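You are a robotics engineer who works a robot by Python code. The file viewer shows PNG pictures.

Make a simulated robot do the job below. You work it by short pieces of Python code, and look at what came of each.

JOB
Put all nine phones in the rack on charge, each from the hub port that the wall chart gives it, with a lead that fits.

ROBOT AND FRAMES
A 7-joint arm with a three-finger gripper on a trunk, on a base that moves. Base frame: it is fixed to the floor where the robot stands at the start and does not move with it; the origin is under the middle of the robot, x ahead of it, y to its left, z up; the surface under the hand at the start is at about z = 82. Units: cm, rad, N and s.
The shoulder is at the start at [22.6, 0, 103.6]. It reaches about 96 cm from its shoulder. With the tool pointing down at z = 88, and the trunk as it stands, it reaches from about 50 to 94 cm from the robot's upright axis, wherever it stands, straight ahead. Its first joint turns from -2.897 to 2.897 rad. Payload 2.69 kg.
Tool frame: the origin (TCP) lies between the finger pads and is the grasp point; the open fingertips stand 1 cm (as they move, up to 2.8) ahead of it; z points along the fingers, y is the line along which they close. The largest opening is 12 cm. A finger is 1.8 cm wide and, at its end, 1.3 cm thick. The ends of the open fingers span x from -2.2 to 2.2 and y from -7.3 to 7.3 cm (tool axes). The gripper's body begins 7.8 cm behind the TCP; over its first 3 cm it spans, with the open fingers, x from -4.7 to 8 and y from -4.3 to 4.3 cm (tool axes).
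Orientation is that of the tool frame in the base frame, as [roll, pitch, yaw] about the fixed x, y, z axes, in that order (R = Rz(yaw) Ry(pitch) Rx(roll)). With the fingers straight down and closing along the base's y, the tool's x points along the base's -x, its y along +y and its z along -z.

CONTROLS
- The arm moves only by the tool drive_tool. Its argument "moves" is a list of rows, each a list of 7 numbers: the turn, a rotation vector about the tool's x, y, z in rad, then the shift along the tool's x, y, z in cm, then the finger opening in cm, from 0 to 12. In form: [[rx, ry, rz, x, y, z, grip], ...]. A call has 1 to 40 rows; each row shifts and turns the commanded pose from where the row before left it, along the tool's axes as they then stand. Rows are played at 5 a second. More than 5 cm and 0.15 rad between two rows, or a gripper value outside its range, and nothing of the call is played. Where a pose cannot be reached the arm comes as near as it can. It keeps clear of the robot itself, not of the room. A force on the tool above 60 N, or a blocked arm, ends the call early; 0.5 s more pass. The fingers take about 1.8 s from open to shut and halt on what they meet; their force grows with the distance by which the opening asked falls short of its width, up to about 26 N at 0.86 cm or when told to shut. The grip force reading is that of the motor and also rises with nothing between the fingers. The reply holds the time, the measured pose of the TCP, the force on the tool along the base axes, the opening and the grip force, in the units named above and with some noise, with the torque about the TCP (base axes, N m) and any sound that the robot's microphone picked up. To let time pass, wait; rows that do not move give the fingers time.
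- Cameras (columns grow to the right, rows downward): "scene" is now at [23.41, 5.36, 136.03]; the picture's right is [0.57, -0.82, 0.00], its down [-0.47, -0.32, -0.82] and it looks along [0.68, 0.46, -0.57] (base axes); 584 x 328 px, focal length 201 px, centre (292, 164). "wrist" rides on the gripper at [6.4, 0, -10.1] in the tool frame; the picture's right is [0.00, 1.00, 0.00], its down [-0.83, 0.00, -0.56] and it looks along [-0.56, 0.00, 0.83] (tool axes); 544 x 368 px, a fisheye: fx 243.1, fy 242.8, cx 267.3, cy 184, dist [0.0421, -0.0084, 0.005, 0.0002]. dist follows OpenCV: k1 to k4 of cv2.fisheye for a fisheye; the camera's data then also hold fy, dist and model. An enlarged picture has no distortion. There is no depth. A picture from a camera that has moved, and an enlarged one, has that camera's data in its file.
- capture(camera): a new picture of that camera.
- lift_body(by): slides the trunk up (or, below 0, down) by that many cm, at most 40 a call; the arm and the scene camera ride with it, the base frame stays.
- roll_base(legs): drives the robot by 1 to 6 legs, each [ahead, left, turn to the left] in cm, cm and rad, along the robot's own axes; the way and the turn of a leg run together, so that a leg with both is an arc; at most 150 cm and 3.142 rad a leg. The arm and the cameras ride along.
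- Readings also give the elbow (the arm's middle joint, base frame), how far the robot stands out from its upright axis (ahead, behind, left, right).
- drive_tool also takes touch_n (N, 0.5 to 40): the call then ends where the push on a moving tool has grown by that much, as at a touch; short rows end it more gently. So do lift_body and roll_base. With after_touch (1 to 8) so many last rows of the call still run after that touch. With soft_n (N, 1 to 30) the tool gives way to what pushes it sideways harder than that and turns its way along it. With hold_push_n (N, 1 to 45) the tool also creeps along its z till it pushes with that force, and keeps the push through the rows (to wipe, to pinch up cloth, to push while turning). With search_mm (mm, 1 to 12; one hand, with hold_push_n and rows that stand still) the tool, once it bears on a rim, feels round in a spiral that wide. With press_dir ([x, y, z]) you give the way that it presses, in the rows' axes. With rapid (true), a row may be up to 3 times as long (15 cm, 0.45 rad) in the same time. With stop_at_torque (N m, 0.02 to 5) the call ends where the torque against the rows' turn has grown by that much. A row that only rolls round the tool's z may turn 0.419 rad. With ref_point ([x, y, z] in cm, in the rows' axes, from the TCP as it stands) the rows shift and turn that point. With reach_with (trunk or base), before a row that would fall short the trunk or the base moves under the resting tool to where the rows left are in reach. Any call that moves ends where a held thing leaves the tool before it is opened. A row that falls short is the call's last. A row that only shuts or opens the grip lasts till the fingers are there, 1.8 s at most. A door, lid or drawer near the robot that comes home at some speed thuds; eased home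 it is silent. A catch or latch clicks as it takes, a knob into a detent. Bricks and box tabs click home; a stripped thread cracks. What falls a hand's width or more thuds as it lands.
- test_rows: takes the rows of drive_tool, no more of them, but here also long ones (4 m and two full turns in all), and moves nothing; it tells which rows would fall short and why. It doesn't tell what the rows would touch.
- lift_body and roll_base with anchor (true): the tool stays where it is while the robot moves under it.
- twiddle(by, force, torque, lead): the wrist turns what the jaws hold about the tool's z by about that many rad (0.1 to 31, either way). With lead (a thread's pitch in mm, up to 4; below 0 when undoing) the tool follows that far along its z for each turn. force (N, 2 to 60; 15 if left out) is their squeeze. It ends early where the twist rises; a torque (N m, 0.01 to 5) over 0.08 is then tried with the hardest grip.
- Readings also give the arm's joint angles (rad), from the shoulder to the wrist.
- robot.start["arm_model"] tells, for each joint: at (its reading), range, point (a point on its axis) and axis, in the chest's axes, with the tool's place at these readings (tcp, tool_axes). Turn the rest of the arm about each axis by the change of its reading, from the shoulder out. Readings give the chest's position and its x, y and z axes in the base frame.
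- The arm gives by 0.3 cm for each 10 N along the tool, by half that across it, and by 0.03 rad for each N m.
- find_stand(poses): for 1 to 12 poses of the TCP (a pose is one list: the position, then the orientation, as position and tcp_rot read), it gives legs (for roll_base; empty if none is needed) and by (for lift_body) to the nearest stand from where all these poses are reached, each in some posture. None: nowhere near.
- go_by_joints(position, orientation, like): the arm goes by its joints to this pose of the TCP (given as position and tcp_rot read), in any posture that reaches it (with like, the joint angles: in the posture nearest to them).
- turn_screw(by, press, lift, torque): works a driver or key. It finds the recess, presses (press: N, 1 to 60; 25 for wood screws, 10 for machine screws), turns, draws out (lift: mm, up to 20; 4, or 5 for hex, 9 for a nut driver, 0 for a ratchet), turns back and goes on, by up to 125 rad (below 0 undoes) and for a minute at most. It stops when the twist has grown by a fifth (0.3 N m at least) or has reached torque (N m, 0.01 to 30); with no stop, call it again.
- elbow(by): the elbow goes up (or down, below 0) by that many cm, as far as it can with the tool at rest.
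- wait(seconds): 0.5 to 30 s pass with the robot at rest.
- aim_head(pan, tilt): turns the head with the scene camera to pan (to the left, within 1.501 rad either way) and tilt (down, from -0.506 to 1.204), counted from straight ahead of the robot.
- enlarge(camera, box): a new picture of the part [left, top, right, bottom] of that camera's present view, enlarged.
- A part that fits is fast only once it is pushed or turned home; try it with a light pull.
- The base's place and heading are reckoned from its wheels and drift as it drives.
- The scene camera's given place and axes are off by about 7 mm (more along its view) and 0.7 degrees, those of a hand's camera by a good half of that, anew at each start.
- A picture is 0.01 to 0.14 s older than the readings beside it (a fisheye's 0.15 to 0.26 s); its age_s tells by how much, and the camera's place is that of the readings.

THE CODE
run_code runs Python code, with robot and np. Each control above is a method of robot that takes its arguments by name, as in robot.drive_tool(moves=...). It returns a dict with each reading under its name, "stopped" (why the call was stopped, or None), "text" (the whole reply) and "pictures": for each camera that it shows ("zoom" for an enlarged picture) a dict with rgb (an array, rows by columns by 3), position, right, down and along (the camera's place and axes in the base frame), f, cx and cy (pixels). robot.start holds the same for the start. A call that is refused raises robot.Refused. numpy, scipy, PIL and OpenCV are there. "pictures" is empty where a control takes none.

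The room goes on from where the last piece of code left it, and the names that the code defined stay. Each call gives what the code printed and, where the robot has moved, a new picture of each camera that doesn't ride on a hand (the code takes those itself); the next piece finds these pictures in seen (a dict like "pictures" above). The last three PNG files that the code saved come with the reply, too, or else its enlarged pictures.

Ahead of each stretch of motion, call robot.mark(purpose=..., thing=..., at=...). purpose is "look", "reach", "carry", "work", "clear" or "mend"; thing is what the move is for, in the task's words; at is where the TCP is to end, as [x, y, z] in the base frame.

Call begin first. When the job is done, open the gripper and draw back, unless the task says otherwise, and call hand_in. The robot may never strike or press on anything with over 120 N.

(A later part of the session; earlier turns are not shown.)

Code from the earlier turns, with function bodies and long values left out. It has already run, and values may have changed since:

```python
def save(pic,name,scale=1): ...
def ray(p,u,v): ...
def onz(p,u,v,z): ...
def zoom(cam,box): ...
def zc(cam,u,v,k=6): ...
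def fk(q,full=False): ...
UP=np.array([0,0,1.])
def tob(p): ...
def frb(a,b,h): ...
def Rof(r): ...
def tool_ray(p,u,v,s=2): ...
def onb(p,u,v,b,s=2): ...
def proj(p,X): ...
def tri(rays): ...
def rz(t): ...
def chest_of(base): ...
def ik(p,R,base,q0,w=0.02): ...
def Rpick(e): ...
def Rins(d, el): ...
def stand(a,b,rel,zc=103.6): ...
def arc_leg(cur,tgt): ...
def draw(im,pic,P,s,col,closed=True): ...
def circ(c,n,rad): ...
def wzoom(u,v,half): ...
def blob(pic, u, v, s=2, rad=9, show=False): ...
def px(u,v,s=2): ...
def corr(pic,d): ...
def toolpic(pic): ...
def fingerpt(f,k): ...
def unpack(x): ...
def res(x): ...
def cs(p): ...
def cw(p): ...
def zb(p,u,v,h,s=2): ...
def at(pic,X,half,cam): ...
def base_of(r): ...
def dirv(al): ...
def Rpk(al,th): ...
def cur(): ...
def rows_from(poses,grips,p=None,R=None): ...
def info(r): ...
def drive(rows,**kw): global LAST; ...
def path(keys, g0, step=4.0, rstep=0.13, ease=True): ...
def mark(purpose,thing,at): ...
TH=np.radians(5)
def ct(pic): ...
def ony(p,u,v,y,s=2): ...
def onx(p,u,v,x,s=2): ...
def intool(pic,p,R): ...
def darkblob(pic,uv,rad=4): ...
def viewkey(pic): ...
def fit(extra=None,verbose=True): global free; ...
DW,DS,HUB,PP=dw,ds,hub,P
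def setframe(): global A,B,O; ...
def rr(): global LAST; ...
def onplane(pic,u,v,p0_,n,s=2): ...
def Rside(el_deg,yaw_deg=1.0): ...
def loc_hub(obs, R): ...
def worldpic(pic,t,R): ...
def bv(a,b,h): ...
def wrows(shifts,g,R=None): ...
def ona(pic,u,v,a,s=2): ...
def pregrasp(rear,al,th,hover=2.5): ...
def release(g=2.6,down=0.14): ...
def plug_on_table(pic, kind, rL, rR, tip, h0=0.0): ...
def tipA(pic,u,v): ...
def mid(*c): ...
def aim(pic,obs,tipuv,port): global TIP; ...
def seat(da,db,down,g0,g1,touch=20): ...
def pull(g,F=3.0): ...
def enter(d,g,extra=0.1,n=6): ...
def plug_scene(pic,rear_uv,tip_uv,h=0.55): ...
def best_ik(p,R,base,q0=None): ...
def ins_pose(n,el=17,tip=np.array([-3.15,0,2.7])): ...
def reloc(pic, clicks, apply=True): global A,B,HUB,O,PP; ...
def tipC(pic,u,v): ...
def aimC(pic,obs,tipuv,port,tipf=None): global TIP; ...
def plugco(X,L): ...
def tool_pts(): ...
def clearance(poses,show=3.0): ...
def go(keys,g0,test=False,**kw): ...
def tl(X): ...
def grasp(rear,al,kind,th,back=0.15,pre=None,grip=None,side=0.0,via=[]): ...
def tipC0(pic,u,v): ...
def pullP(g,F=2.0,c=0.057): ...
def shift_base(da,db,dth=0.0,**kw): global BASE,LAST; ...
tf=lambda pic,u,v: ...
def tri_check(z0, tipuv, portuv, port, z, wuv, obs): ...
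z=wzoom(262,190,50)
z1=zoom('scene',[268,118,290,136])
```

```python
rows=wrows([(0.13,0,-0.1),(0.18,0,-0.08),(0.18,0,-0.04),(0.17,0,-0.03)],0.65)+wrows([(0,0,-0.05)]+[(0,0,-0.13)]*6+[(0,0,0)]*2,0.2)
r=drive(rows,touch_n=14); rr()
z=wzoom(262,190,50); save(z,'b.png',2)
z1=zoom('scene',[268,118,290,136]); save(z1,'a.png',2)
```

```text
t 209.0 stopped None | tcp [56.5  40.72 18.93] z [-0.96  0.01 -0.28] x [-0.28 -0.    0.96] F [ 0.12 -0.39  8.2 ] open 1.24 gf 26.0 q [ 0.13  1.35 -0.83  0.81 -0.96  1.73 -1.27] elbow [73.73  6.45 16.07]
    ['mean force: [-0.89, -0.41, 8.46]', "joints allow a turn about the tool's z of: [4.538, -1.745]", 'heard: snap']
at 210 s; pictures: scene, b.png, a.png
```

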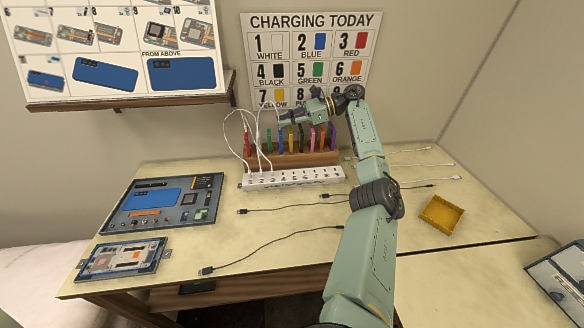

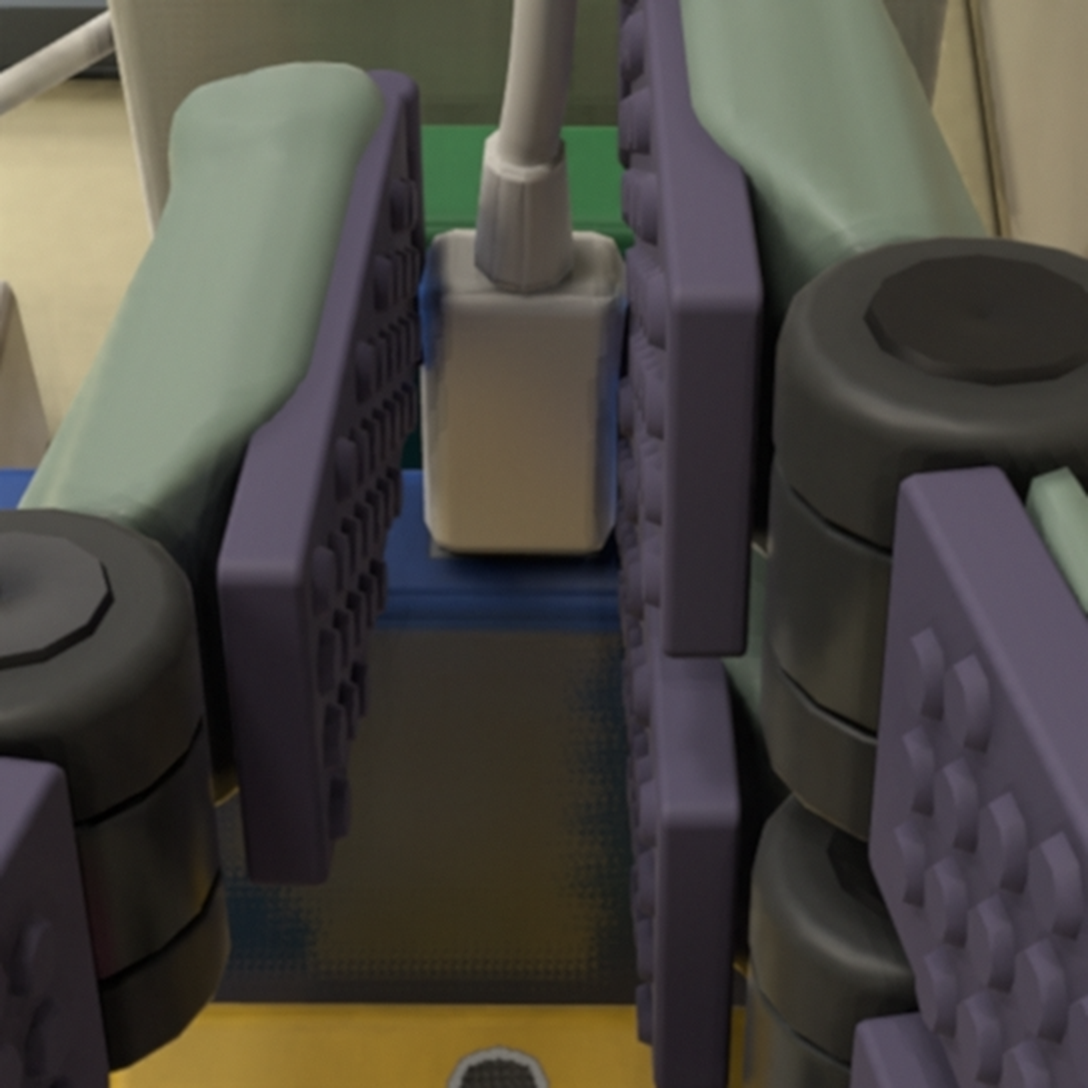

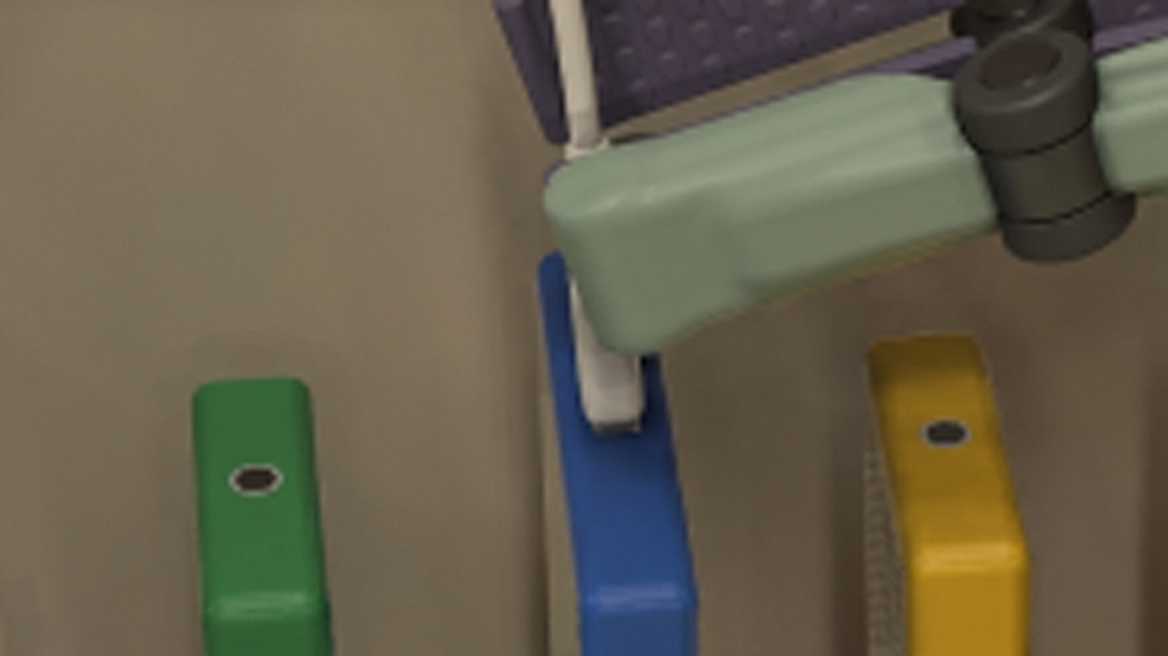

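```python
pullP(0.2)
z1=zoom('scene',[268,118,290,136]); save(z1,'a.png',2)
release(2.0,0.13)
zs=zoom('scene',[335,135,475,215]); save(zs,'b.png',2)
```

```text
t 210.6 stopped None | tcp [56.52 40.72 18.95] z [-0.96  0.   -0.29] x [-0.29  0.    0.96] F [-2.31 -0.23 -3.2 ] open 1.24 gf 25.8 q [ 0.13  1.35 -0.83  0.82 -0.96  1.73 -1.26] elbow [74.05  6.19 15.88]
    ['mean force: [-1.6, 1.06, -2.2]', "joints allow a turn about the tool's z of: [4.538, -1.745]"]
t 211.4 stopped None | tcp [56.64 40.7  19.06] z [-0.96  0.01 -0.29] x [-0.29  0.    0.96] F [-0.12  0.39  0.6 ] open 2.01 gf 0.0 q [ 0.13  1.35 -0.83  0.82 -0.96  1.73 -1.26] elbow [74.08  5.8  16.07]
    ["joints allow a turn about the tool's z of: [4.538, -1.745]"]
at 211 s; pictures: scene, a.png, b.png
```

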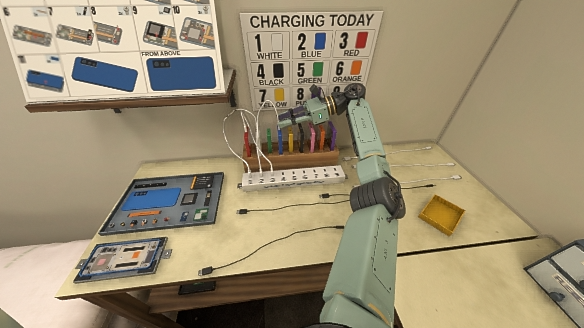

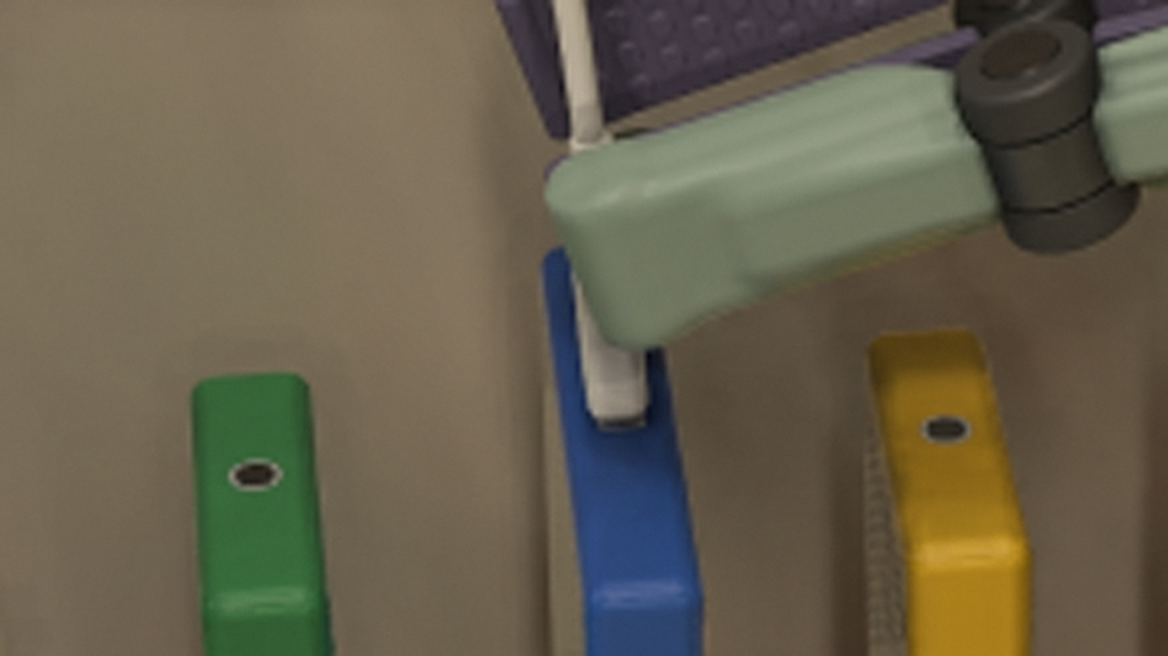

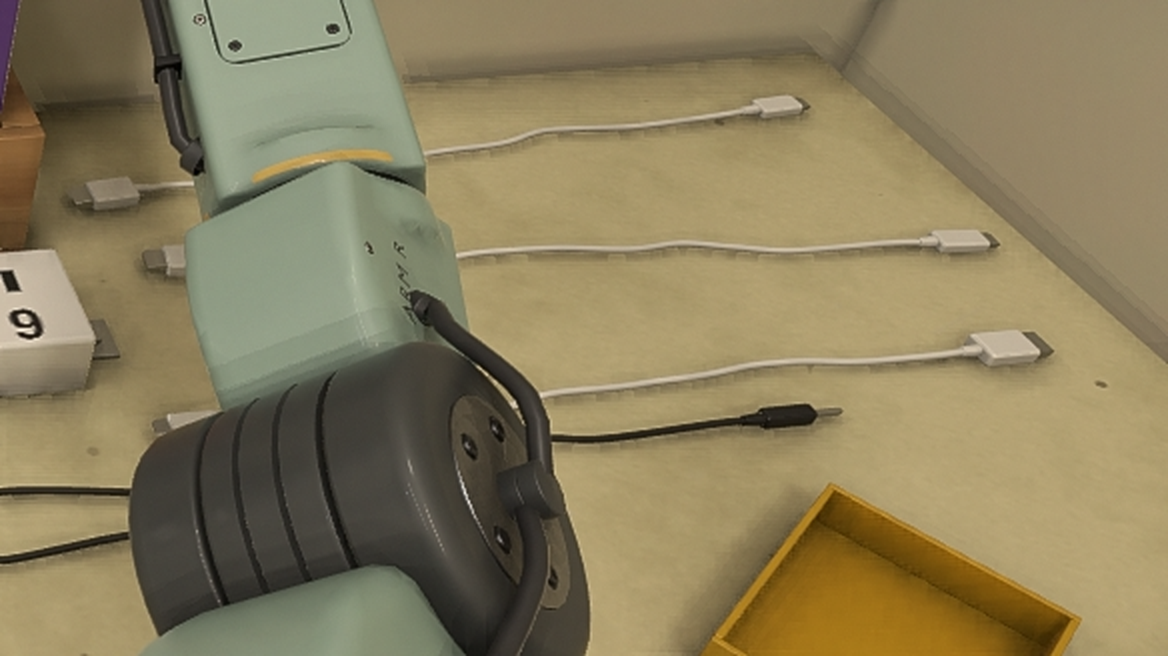

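```python
Sq=cs(zs)
print('W5 tip',zb(Sq,143,260,0.4),'front',zb(Sq,168,260,0.7)); print('W6',plug_scene(zs,(136,190),(70,196),0.7))
t=zb(Sq,143,260,0.4); al=np.radians(180); rear=t+np.array([3.3,0,0])
pp,Rp=pregrasp(rear,al,TH,2.5); print(tob(pp))
p,R=cur()
keys=[(p-4.5*R[:,2]+0.5*UP,R,2.0),(frb(68,36,25),Rins(dirv(np.radians(150)),np.radians(32)),2.3),(frb(79,33,21),Rins(dirv(np.radians(90)),np.radians(60)),2.3),(frb(84,34,13),Rins(dirv(np.radians(30)),np.radians(88)),2.3),(pp+2*UP,Rp,2.3),(pp,Rp,2.3)]
rows=go(keys,2.0,test=True,rstep=0.145)
```

```text
W5 tip [81.19 34.74  0.4 ] front [82.19 34.28  0.7 ]
rear [82.45 39.46  0.7 ] tip [79.14 39.58  0.55] len 3.31 az 177.8
W6 (array([82.45, 39.46,  0.7 ]), np.float64(3.1035873477314353))
[84.88 34.74  5.4 ]
clearance {'wall': (1.9, 0), 'phones': (1.1, 0), 'table': (2.5, 26)} of 27
27 rows; test: every row is in reach
at 211 s; pictures: scene
```

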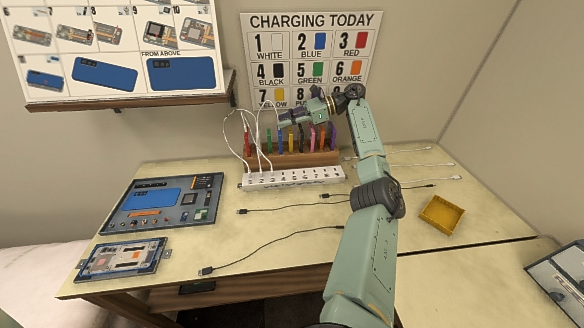

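```python
pp,Rp=pregrasp(np.array([84.5,34.5,0]),np.radians(178),TH,2.5)
keys[-2]=(pp+2*UP,Rp,2.3); keys[-1]=(pp,Rp,2.3)
mark('reach',"hub plug of a white lead, for port 4",pp-2.5*UP)
go(keys,2.0,rstep=0.145); rr()
z=wzoom(262,160,45); save(z,'b.png',2)
```

```text
clearance {'wall': (1.9, 0), 'phones': (1.1, 0), 'table': (2.5, 27)} of 28
28 rows; test: every row is in reach
t 217.4 stopped None | tcp [84.82 34.68  5.21] z [-0.09  0.   -1.  ] x [ 1.   -0.04 -0.09] F [0.67 0.05 0.  ] open 2.24 gf 0.1 q [ 0.45  1.61 -1.41  0.96 -1.54  1.73  1.58] elbow [81.81 -0.64 23.37]
    ["joints allow a turn about the tool's z of: [1.396, -4.538]"]
at 218 s; pictures: scene, b.png
```

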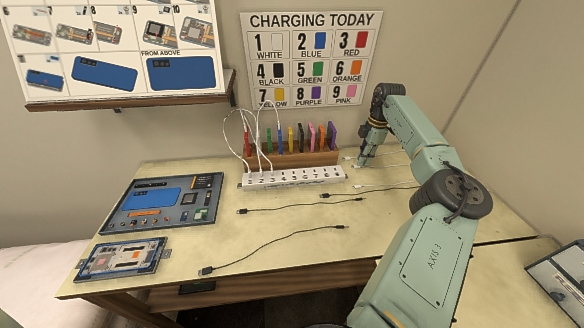

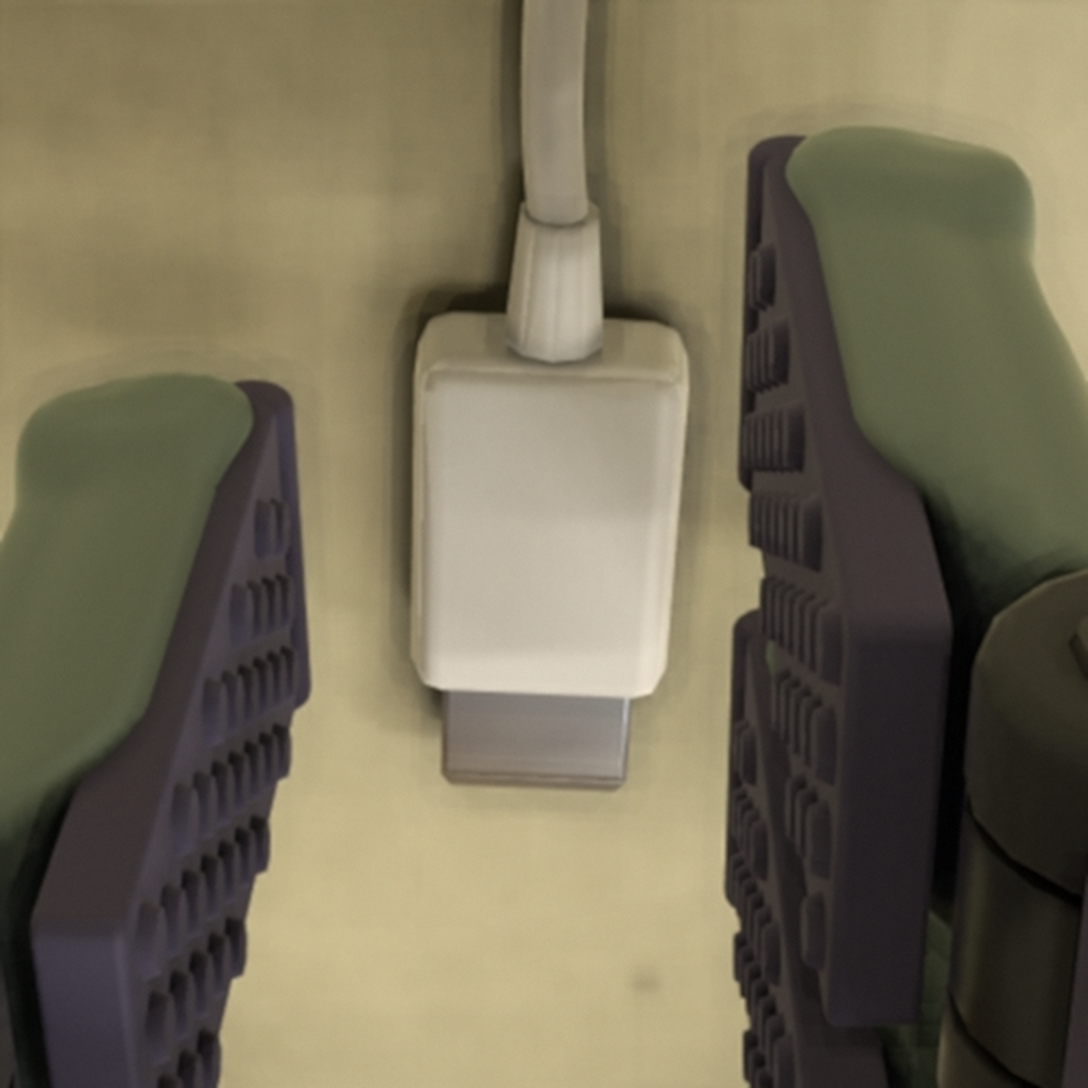

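```python
rear,al=plug_on_table(z,'A',(415,378),(688,386),(535,785))
r=grasp(rear,al,'A',TH); G=1.05
z=wzoom(262,180,50); save(z,'b.png',2)
```

```text
width 1.55 length 3.14 rear [84.61 34.53  0.  ] azimuth 175.3 in tool [0.25 0.13 5.21]
t 221.6 stopped None | tcp [84.84 34.41  2.88] z [-0.08  0.01 -1.  ] x [ 0.99 -0.08 -0.08] F [-0.1   0.17  0.1 ] open 1.58 gf 14.2 q [ 0.48  1.58 -1.43  1.   -1.56  1.69  1.64] elbow [82.27 -1.52 21.87]
    ['mean force: [-0.42, -0.01, 0.06]', "joints allow a turn about the tool's z of: [1.396, -4.538]", 'a touch in row 8; it went on from row 12']
at 222 s; pictures: scene, b.png
```

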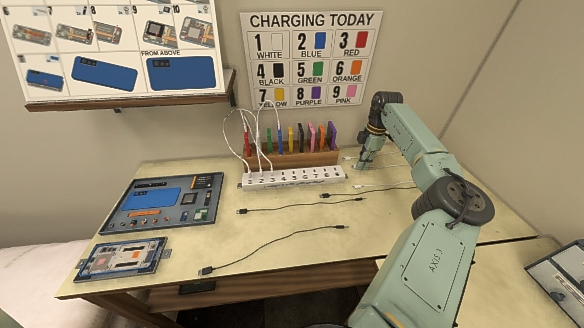

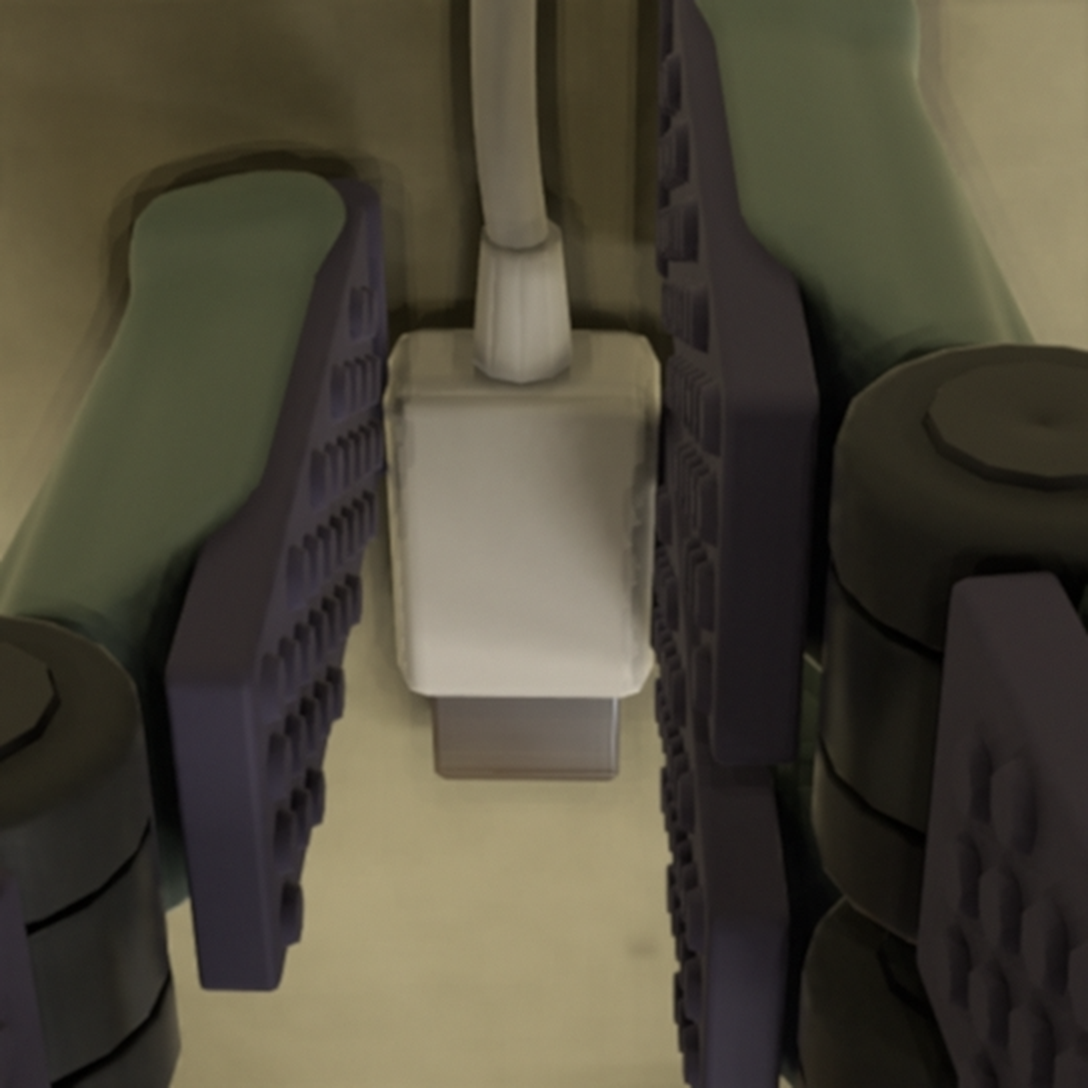

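```python
TIP=tipA(z,526,778); print(TIP)
d2=lambda az,el: Rins(dirv(np.radians(az)),np.radians(el))
p,R=cur()
keys=[(p+bv(0.5,0,4),R,G),(frb(88,34,15),d2(15,78),G),(frb(93,32,27),d2(55,52),G),(frb(95,28,36),d2(105,33),G),(frb(90,15,36),d2(150,22),G),(frb(86,9,33),Rside(17),G)]
Rf=Rside(17); pf=PP['h4']+1.2*UP-Rf@TIP-bv(0.2,0,0.2)
mark('carry',"white lead to hub port 4",pf)
go(keys,G,rstep=0.145); rr()
zs=zoom('scene',[300,60,520,260]); save(zs,'a.png',2)
```

```text
[-3.3  -0.02  2.88]
clearance {'table': (1.9, 0)} of 28
28 rows; test: would fall short: row 26, 27, 28 (row 26: joint 6 at its end (1 is at the shoulder); short by 1.0 cm and 0.07 rad; no clear posture reaches the last pose from here; it does with the base 10.0 cm ahead and 0.0 to the left; it does with the tool turned by [0.14, 0.122, -0.175] rad about the base axes; with reach_with the robot looks for a place from which the rows are in reach)
Traceback (most recent call last):
  File "code112", line 7, in <module>
    go(keys,G,rstep=0.145); rr()
    ~~^^^^^^^^^^^^^^^^^^^^
  File "code59", line 36, in go
    if 'every row' not in t['text'] or min(v[0] for v in c.values())<0.05: raise RuntimeError('not run')
                                                                           ^^^^^^^^^^^^^^^^^^^^^^^^^^^^^
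RuntimeError: not run
at 222 s; pictures: scene
```

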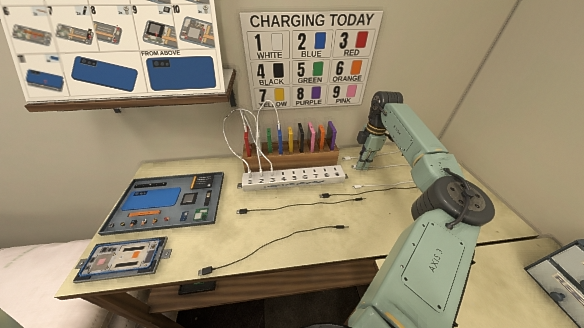

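```python
keys=[(p+bv(0.5,0,4),R,G),(frb(88,34,15),d2(15,78),G),(frb(93,32,28),d2(55,58),G),(frb(94,27,37),d2(105,48),G),(frb(90,15,37),d2(145,45),G),(frb(85,8,35),d2(168,45),G)]
keys2=[(frb(80,12,28),d2(175,40),G),(frb(68,22,17),d2(179,28),G),(pf+bv(1.5,-1,2.5),Rf,G),(pf,Rf,G)]
rows=go(keys+keys2,G,test=True,rstep=0.145)
```

```text
clearance {'rack': (0.9, 36), 'phones': (1.5, 36), 'hub': (2.1, 36), 'table': (1.9, 0)} of 37
37 rows; test: every row is in reach
at 222 s; pictures: scene
```

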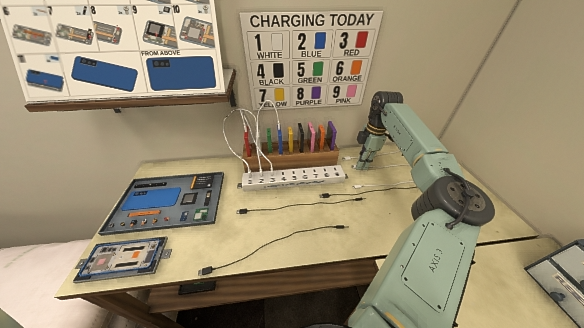

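```python
go(keys,G,rstep=0.145); rr()
zs=zoom('scene',[280,60,500,260]); save(zs,'a.png',2)
w=robot.capture(camera='wrist')['pictures']['wrist']; save(w,'b.png',2)
```

```text
clearance {'table': (1.9, 0)} of 26
26 rows; test: every row is in reach
t 227.9 stopped None | tcp [85.14  7.91 34.96] z [-0.69  0.15 -0.71] x [-0.69  0.14  0.71] F [ 0.94 -0.02 -0.2 ] open 1.58 gf 14.5 q [ 1.14  1.87 -1.13  1.23 -0.53  2.01 -1.28] elbow [ 87.58 -23.52  33.77]
    ["joints allow a turn about the tool's z of: [1.222, -1.571]"]
at 229 s; pictures: scene, a.png, b.png
```

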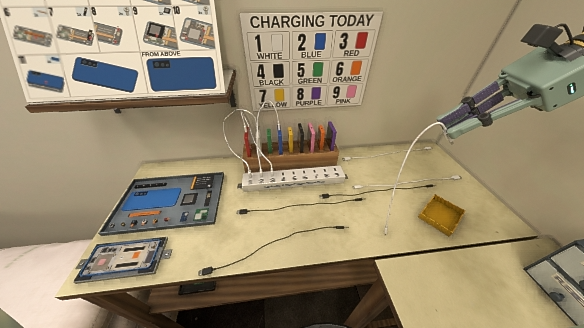

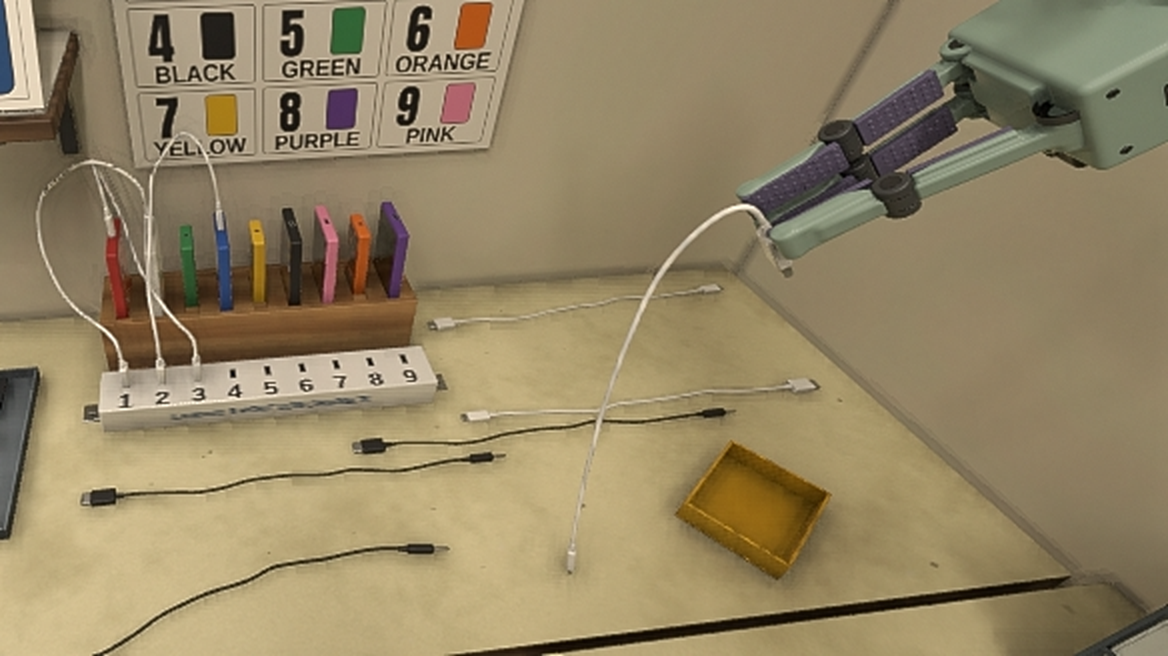

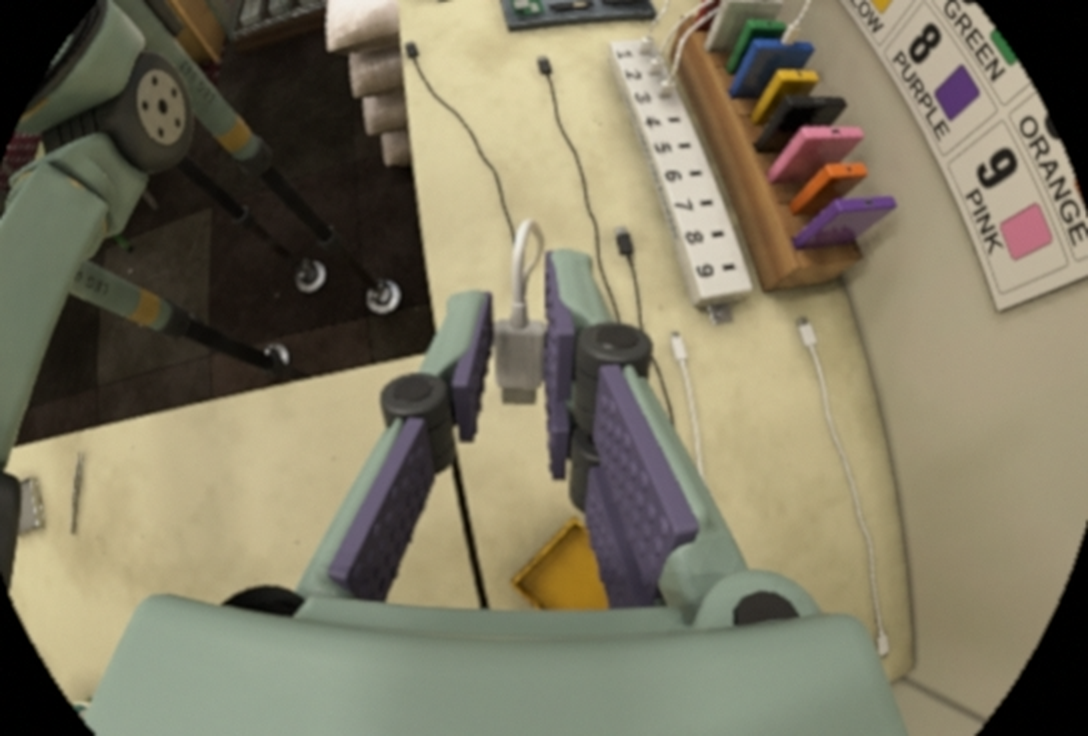

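```python
for h in (0,1,2,4,6): print(zb(cs(zs),570,575,h))
```

```text
[81.18  6.04  0.  ]
[80.62  5.55  1.  ]
[80.05  5.06  2.  ]
[78.91  4.07  4.  ]
[77.77  3.09  6.  ]
at 229 s; pictures: none, as the robot has not moved
```

```python
rr(); zs=zoom('scene',[330,190,430,260]); save(zs,'a.png',2)
w=wzoom(250,170,70); save(w,'b.png',2)
```

```text
at 229 s; pictures: scene, a.png, b.png
```

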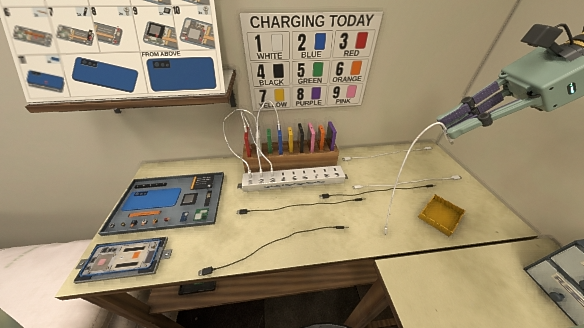

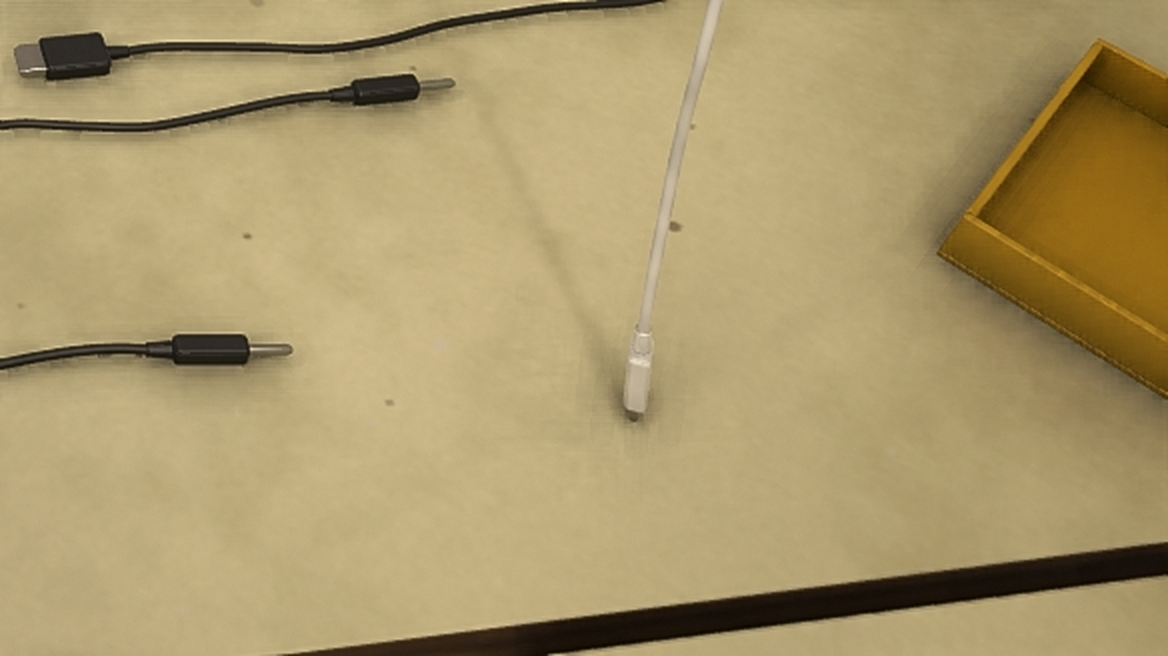

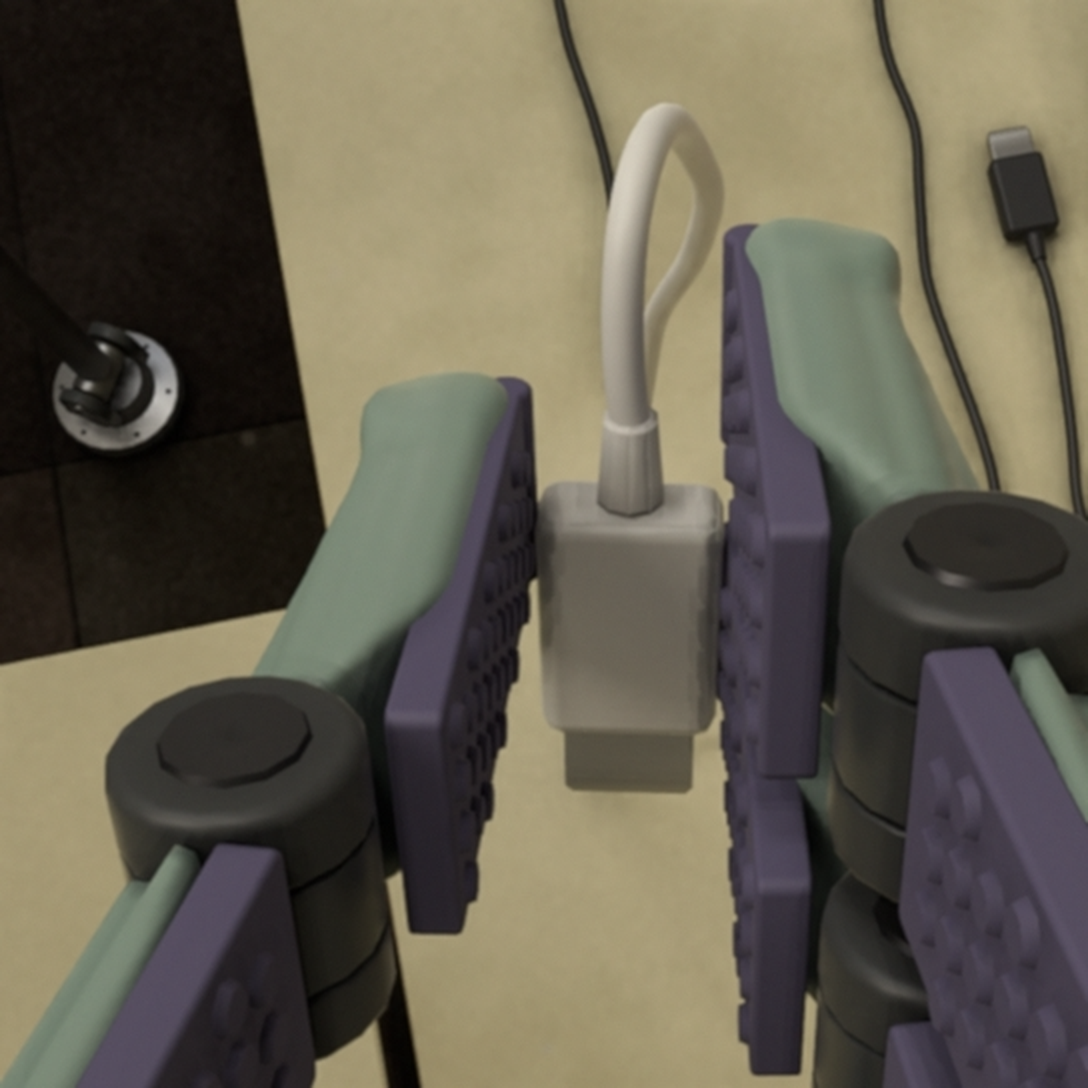

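```python
go(keys2,G,rstep=0.145); rr()
z=wzoom(262,212,55); save(z,'b.png',2)
zs=zoom('scene',[250,140,430,260]); save(zs,'a.png',2)
```

```text
clearance {'rack': (0.9, 13), 'phones': (1.5, 13), 'hub': (2.1, 13)} of 14
14 rows; test: every row is in reach
t 232.4 stopped None | tcp [55.86 31.07  8.48] z [-0.96  0.02 -0.29] x [-0.29  0.01  0.96] F [ 0.63 -0.09 -0.6 ] open 1.58 gf 14.2 q [ 0.58  1.31 -1.42  1.4  -0.62  1.36 -1.4 ] elbow [83.35 -4.9  12.85]
    ["joints allow a turn about the tool's z of: [5.236, -1.745]"]
at 233 s; pictures: scene, b.png, a.png
```

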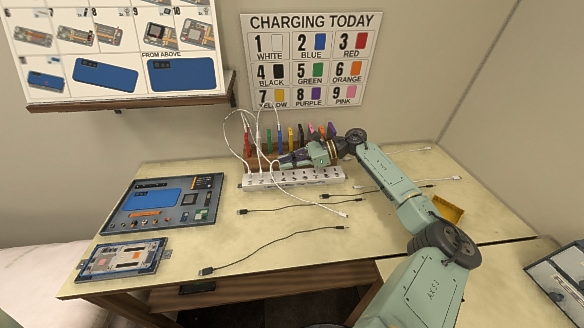

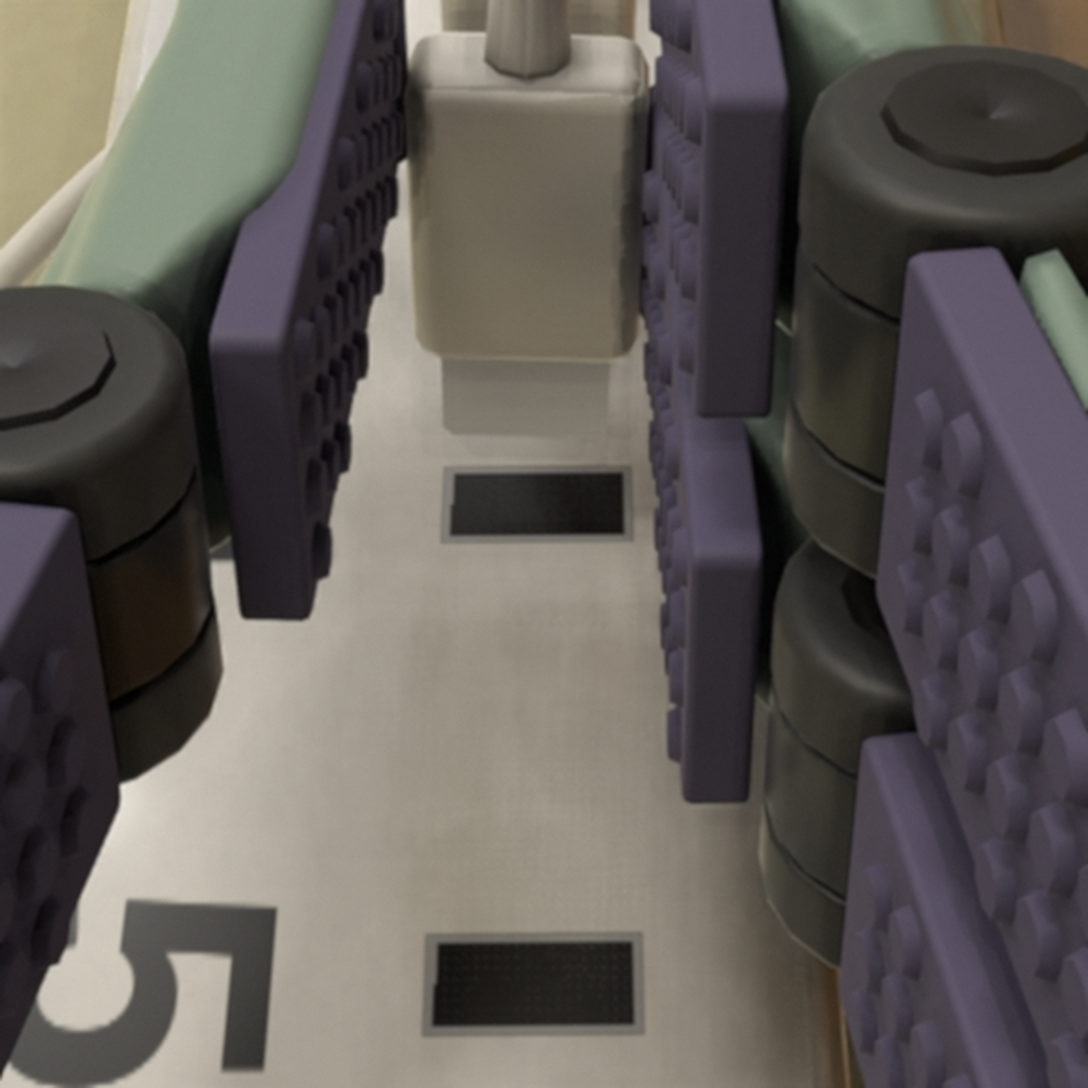

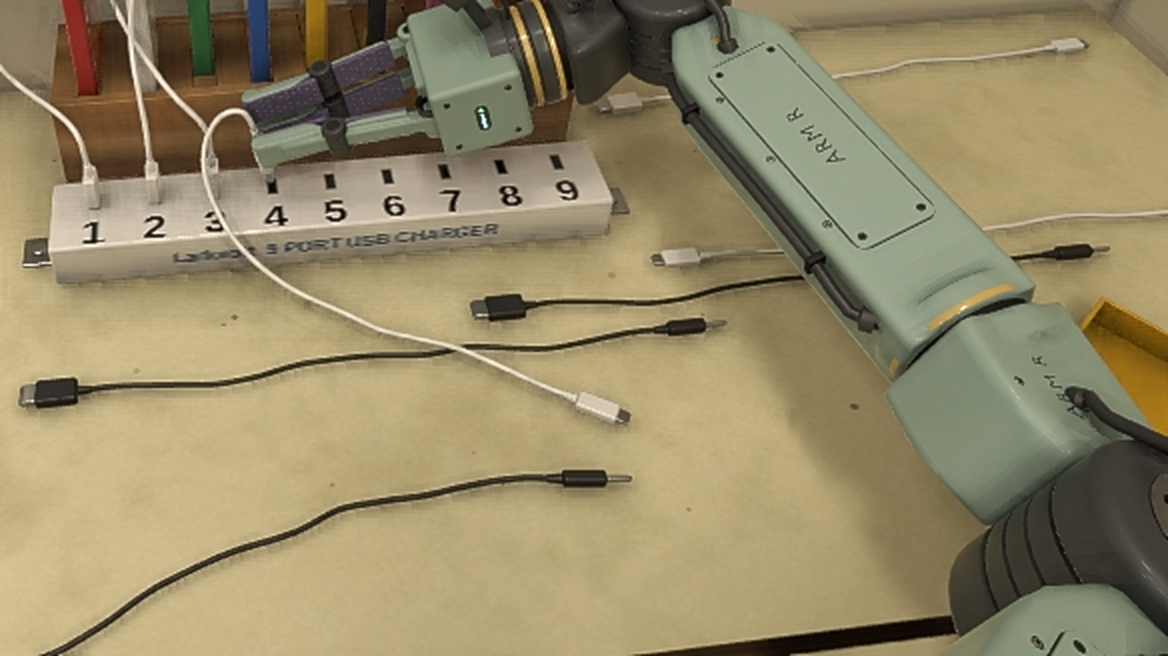

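```python
obs=[(z,px(537.5,504),'h4'),(z,px(534,984),'h5')]
d=aim(z,obs,(525,434),'h4')
mark('work',"white lead into hub port 4",cur()[0]+bv(0.7,0,-2.3))
z=enter(d,G)
```

```text
tool by ports [56.04 30.96  8.53] reading [55.85 31.08  8.44] res [-0.61 -0.    0.53  0.  ] TIP [-3.33 -0.06  2.88] tip at [54.25 30.94  4.51] to go [-0.03  0.06 -1.09]
t 234.8 stopped stopped in row 7: the force on the tool changed by as much as was asked; the commanded pose now lies on the row's line, as far along as the tool got | tcp [55.95 31.11  7.4 ] z [-0.96  0.02 -0.29] x [-0.29  0.01  0.96] F [ 0.57  0.22 -1.4 ] open 1.65 gf 13.3 q [ 0.58  1.29 -1.43  1.39 -0.63  1.36 -1.41] elbow [83.4  -4.92 12.54]
    ["joints allow a turn about the tool's z of: [5.236, -1.745]", "stopped in row 7: the force on the tool changed by as much as was asked; the commanded pose now lies on the row's line, as far along as the tool got"]
at 235 s; pictures: scene, b.png
```

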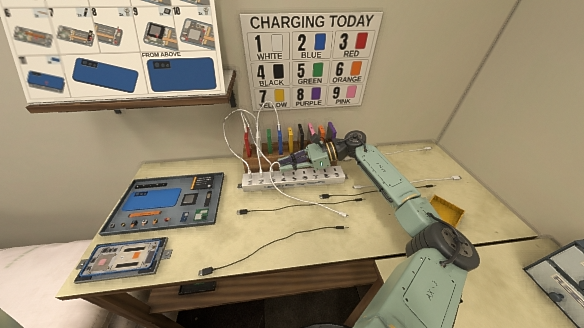

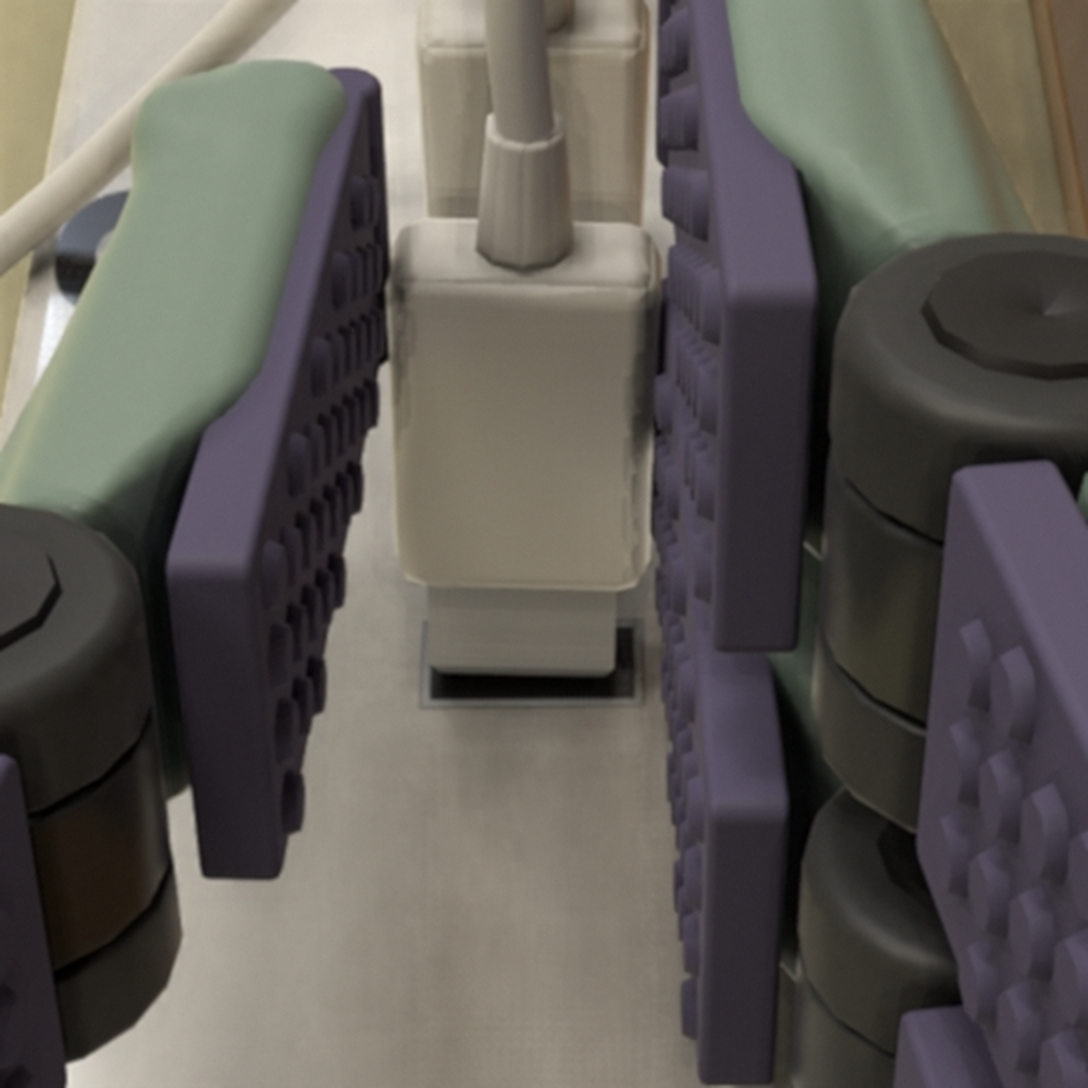

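```python
z=seat(0.75,0.06,1.3,G,0.6)
```

```text
t 238.3 stopped None | tcp [56.64 31.17  6.77] z [-0.96  0.02 -0.29] x [-0.29  0.    0.96] F [-2.23  0.99  9.3 ] open 1.59 gf 25.7 q [ 0.58  1.27 -1.43  1.36 -0.63  1.38 -1.44] elbow [83.5  -5.39 11.88]
    ['mean force: [-0.45, 1.11, 9.25]', "joints allow a turn about the tool's z of: [5.236, -1.745]", 'heard: snap']
at 238 s; pictures: scene, b.png
```

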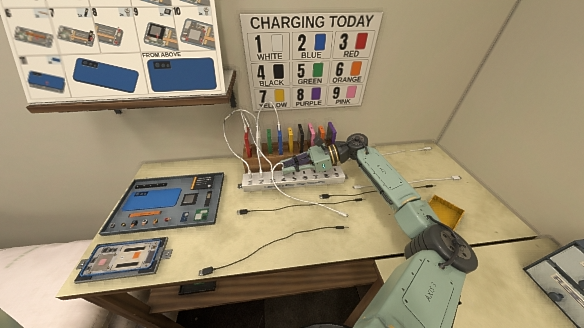

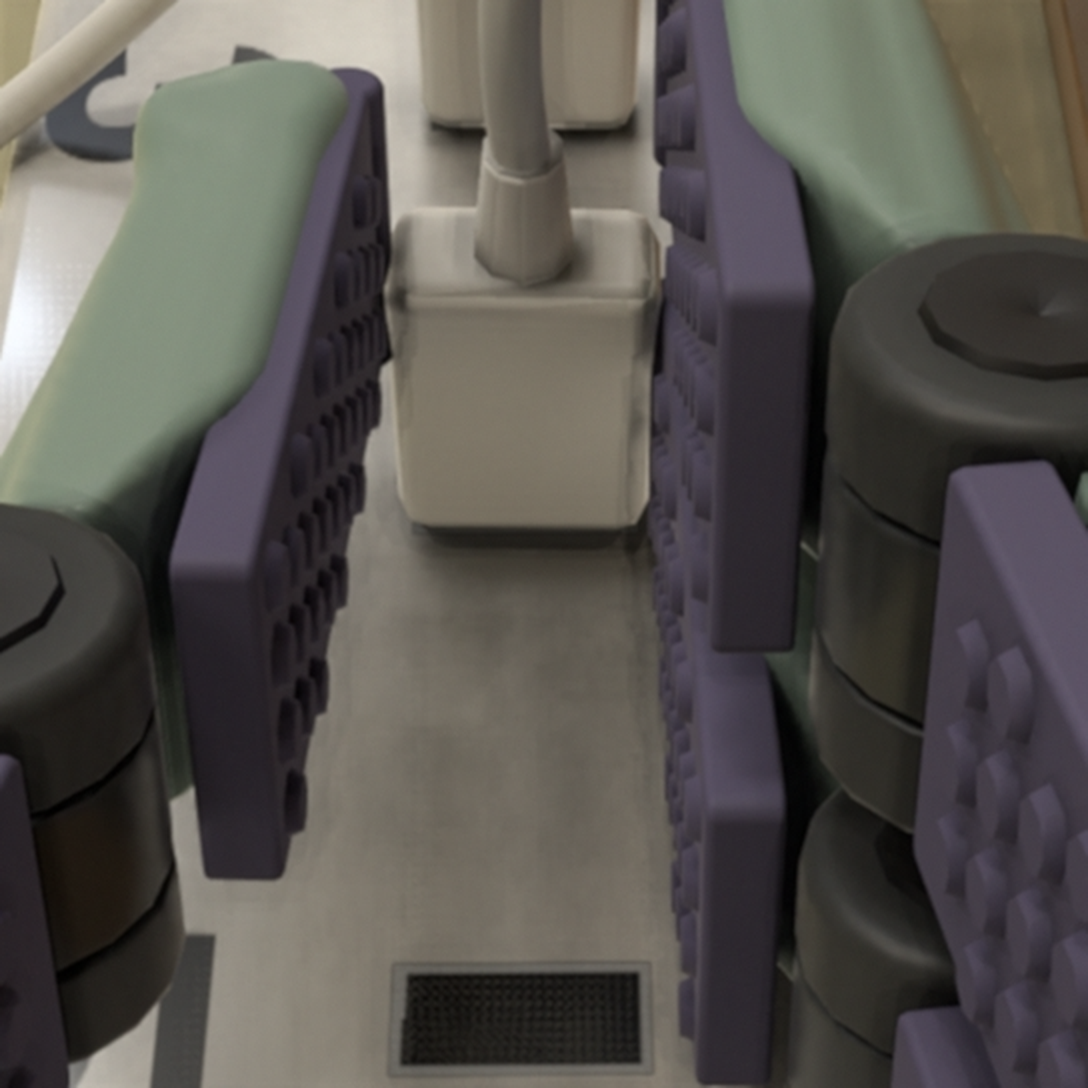

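```python
rr(); z=wzoom(262,190,50); save(z,'b.png',2)
z1=zoom('scene',[262,160,296,184]); save(z1,'a.png',2)
```

```text
at 239 s; pictures: scene, b.png, a.png
```

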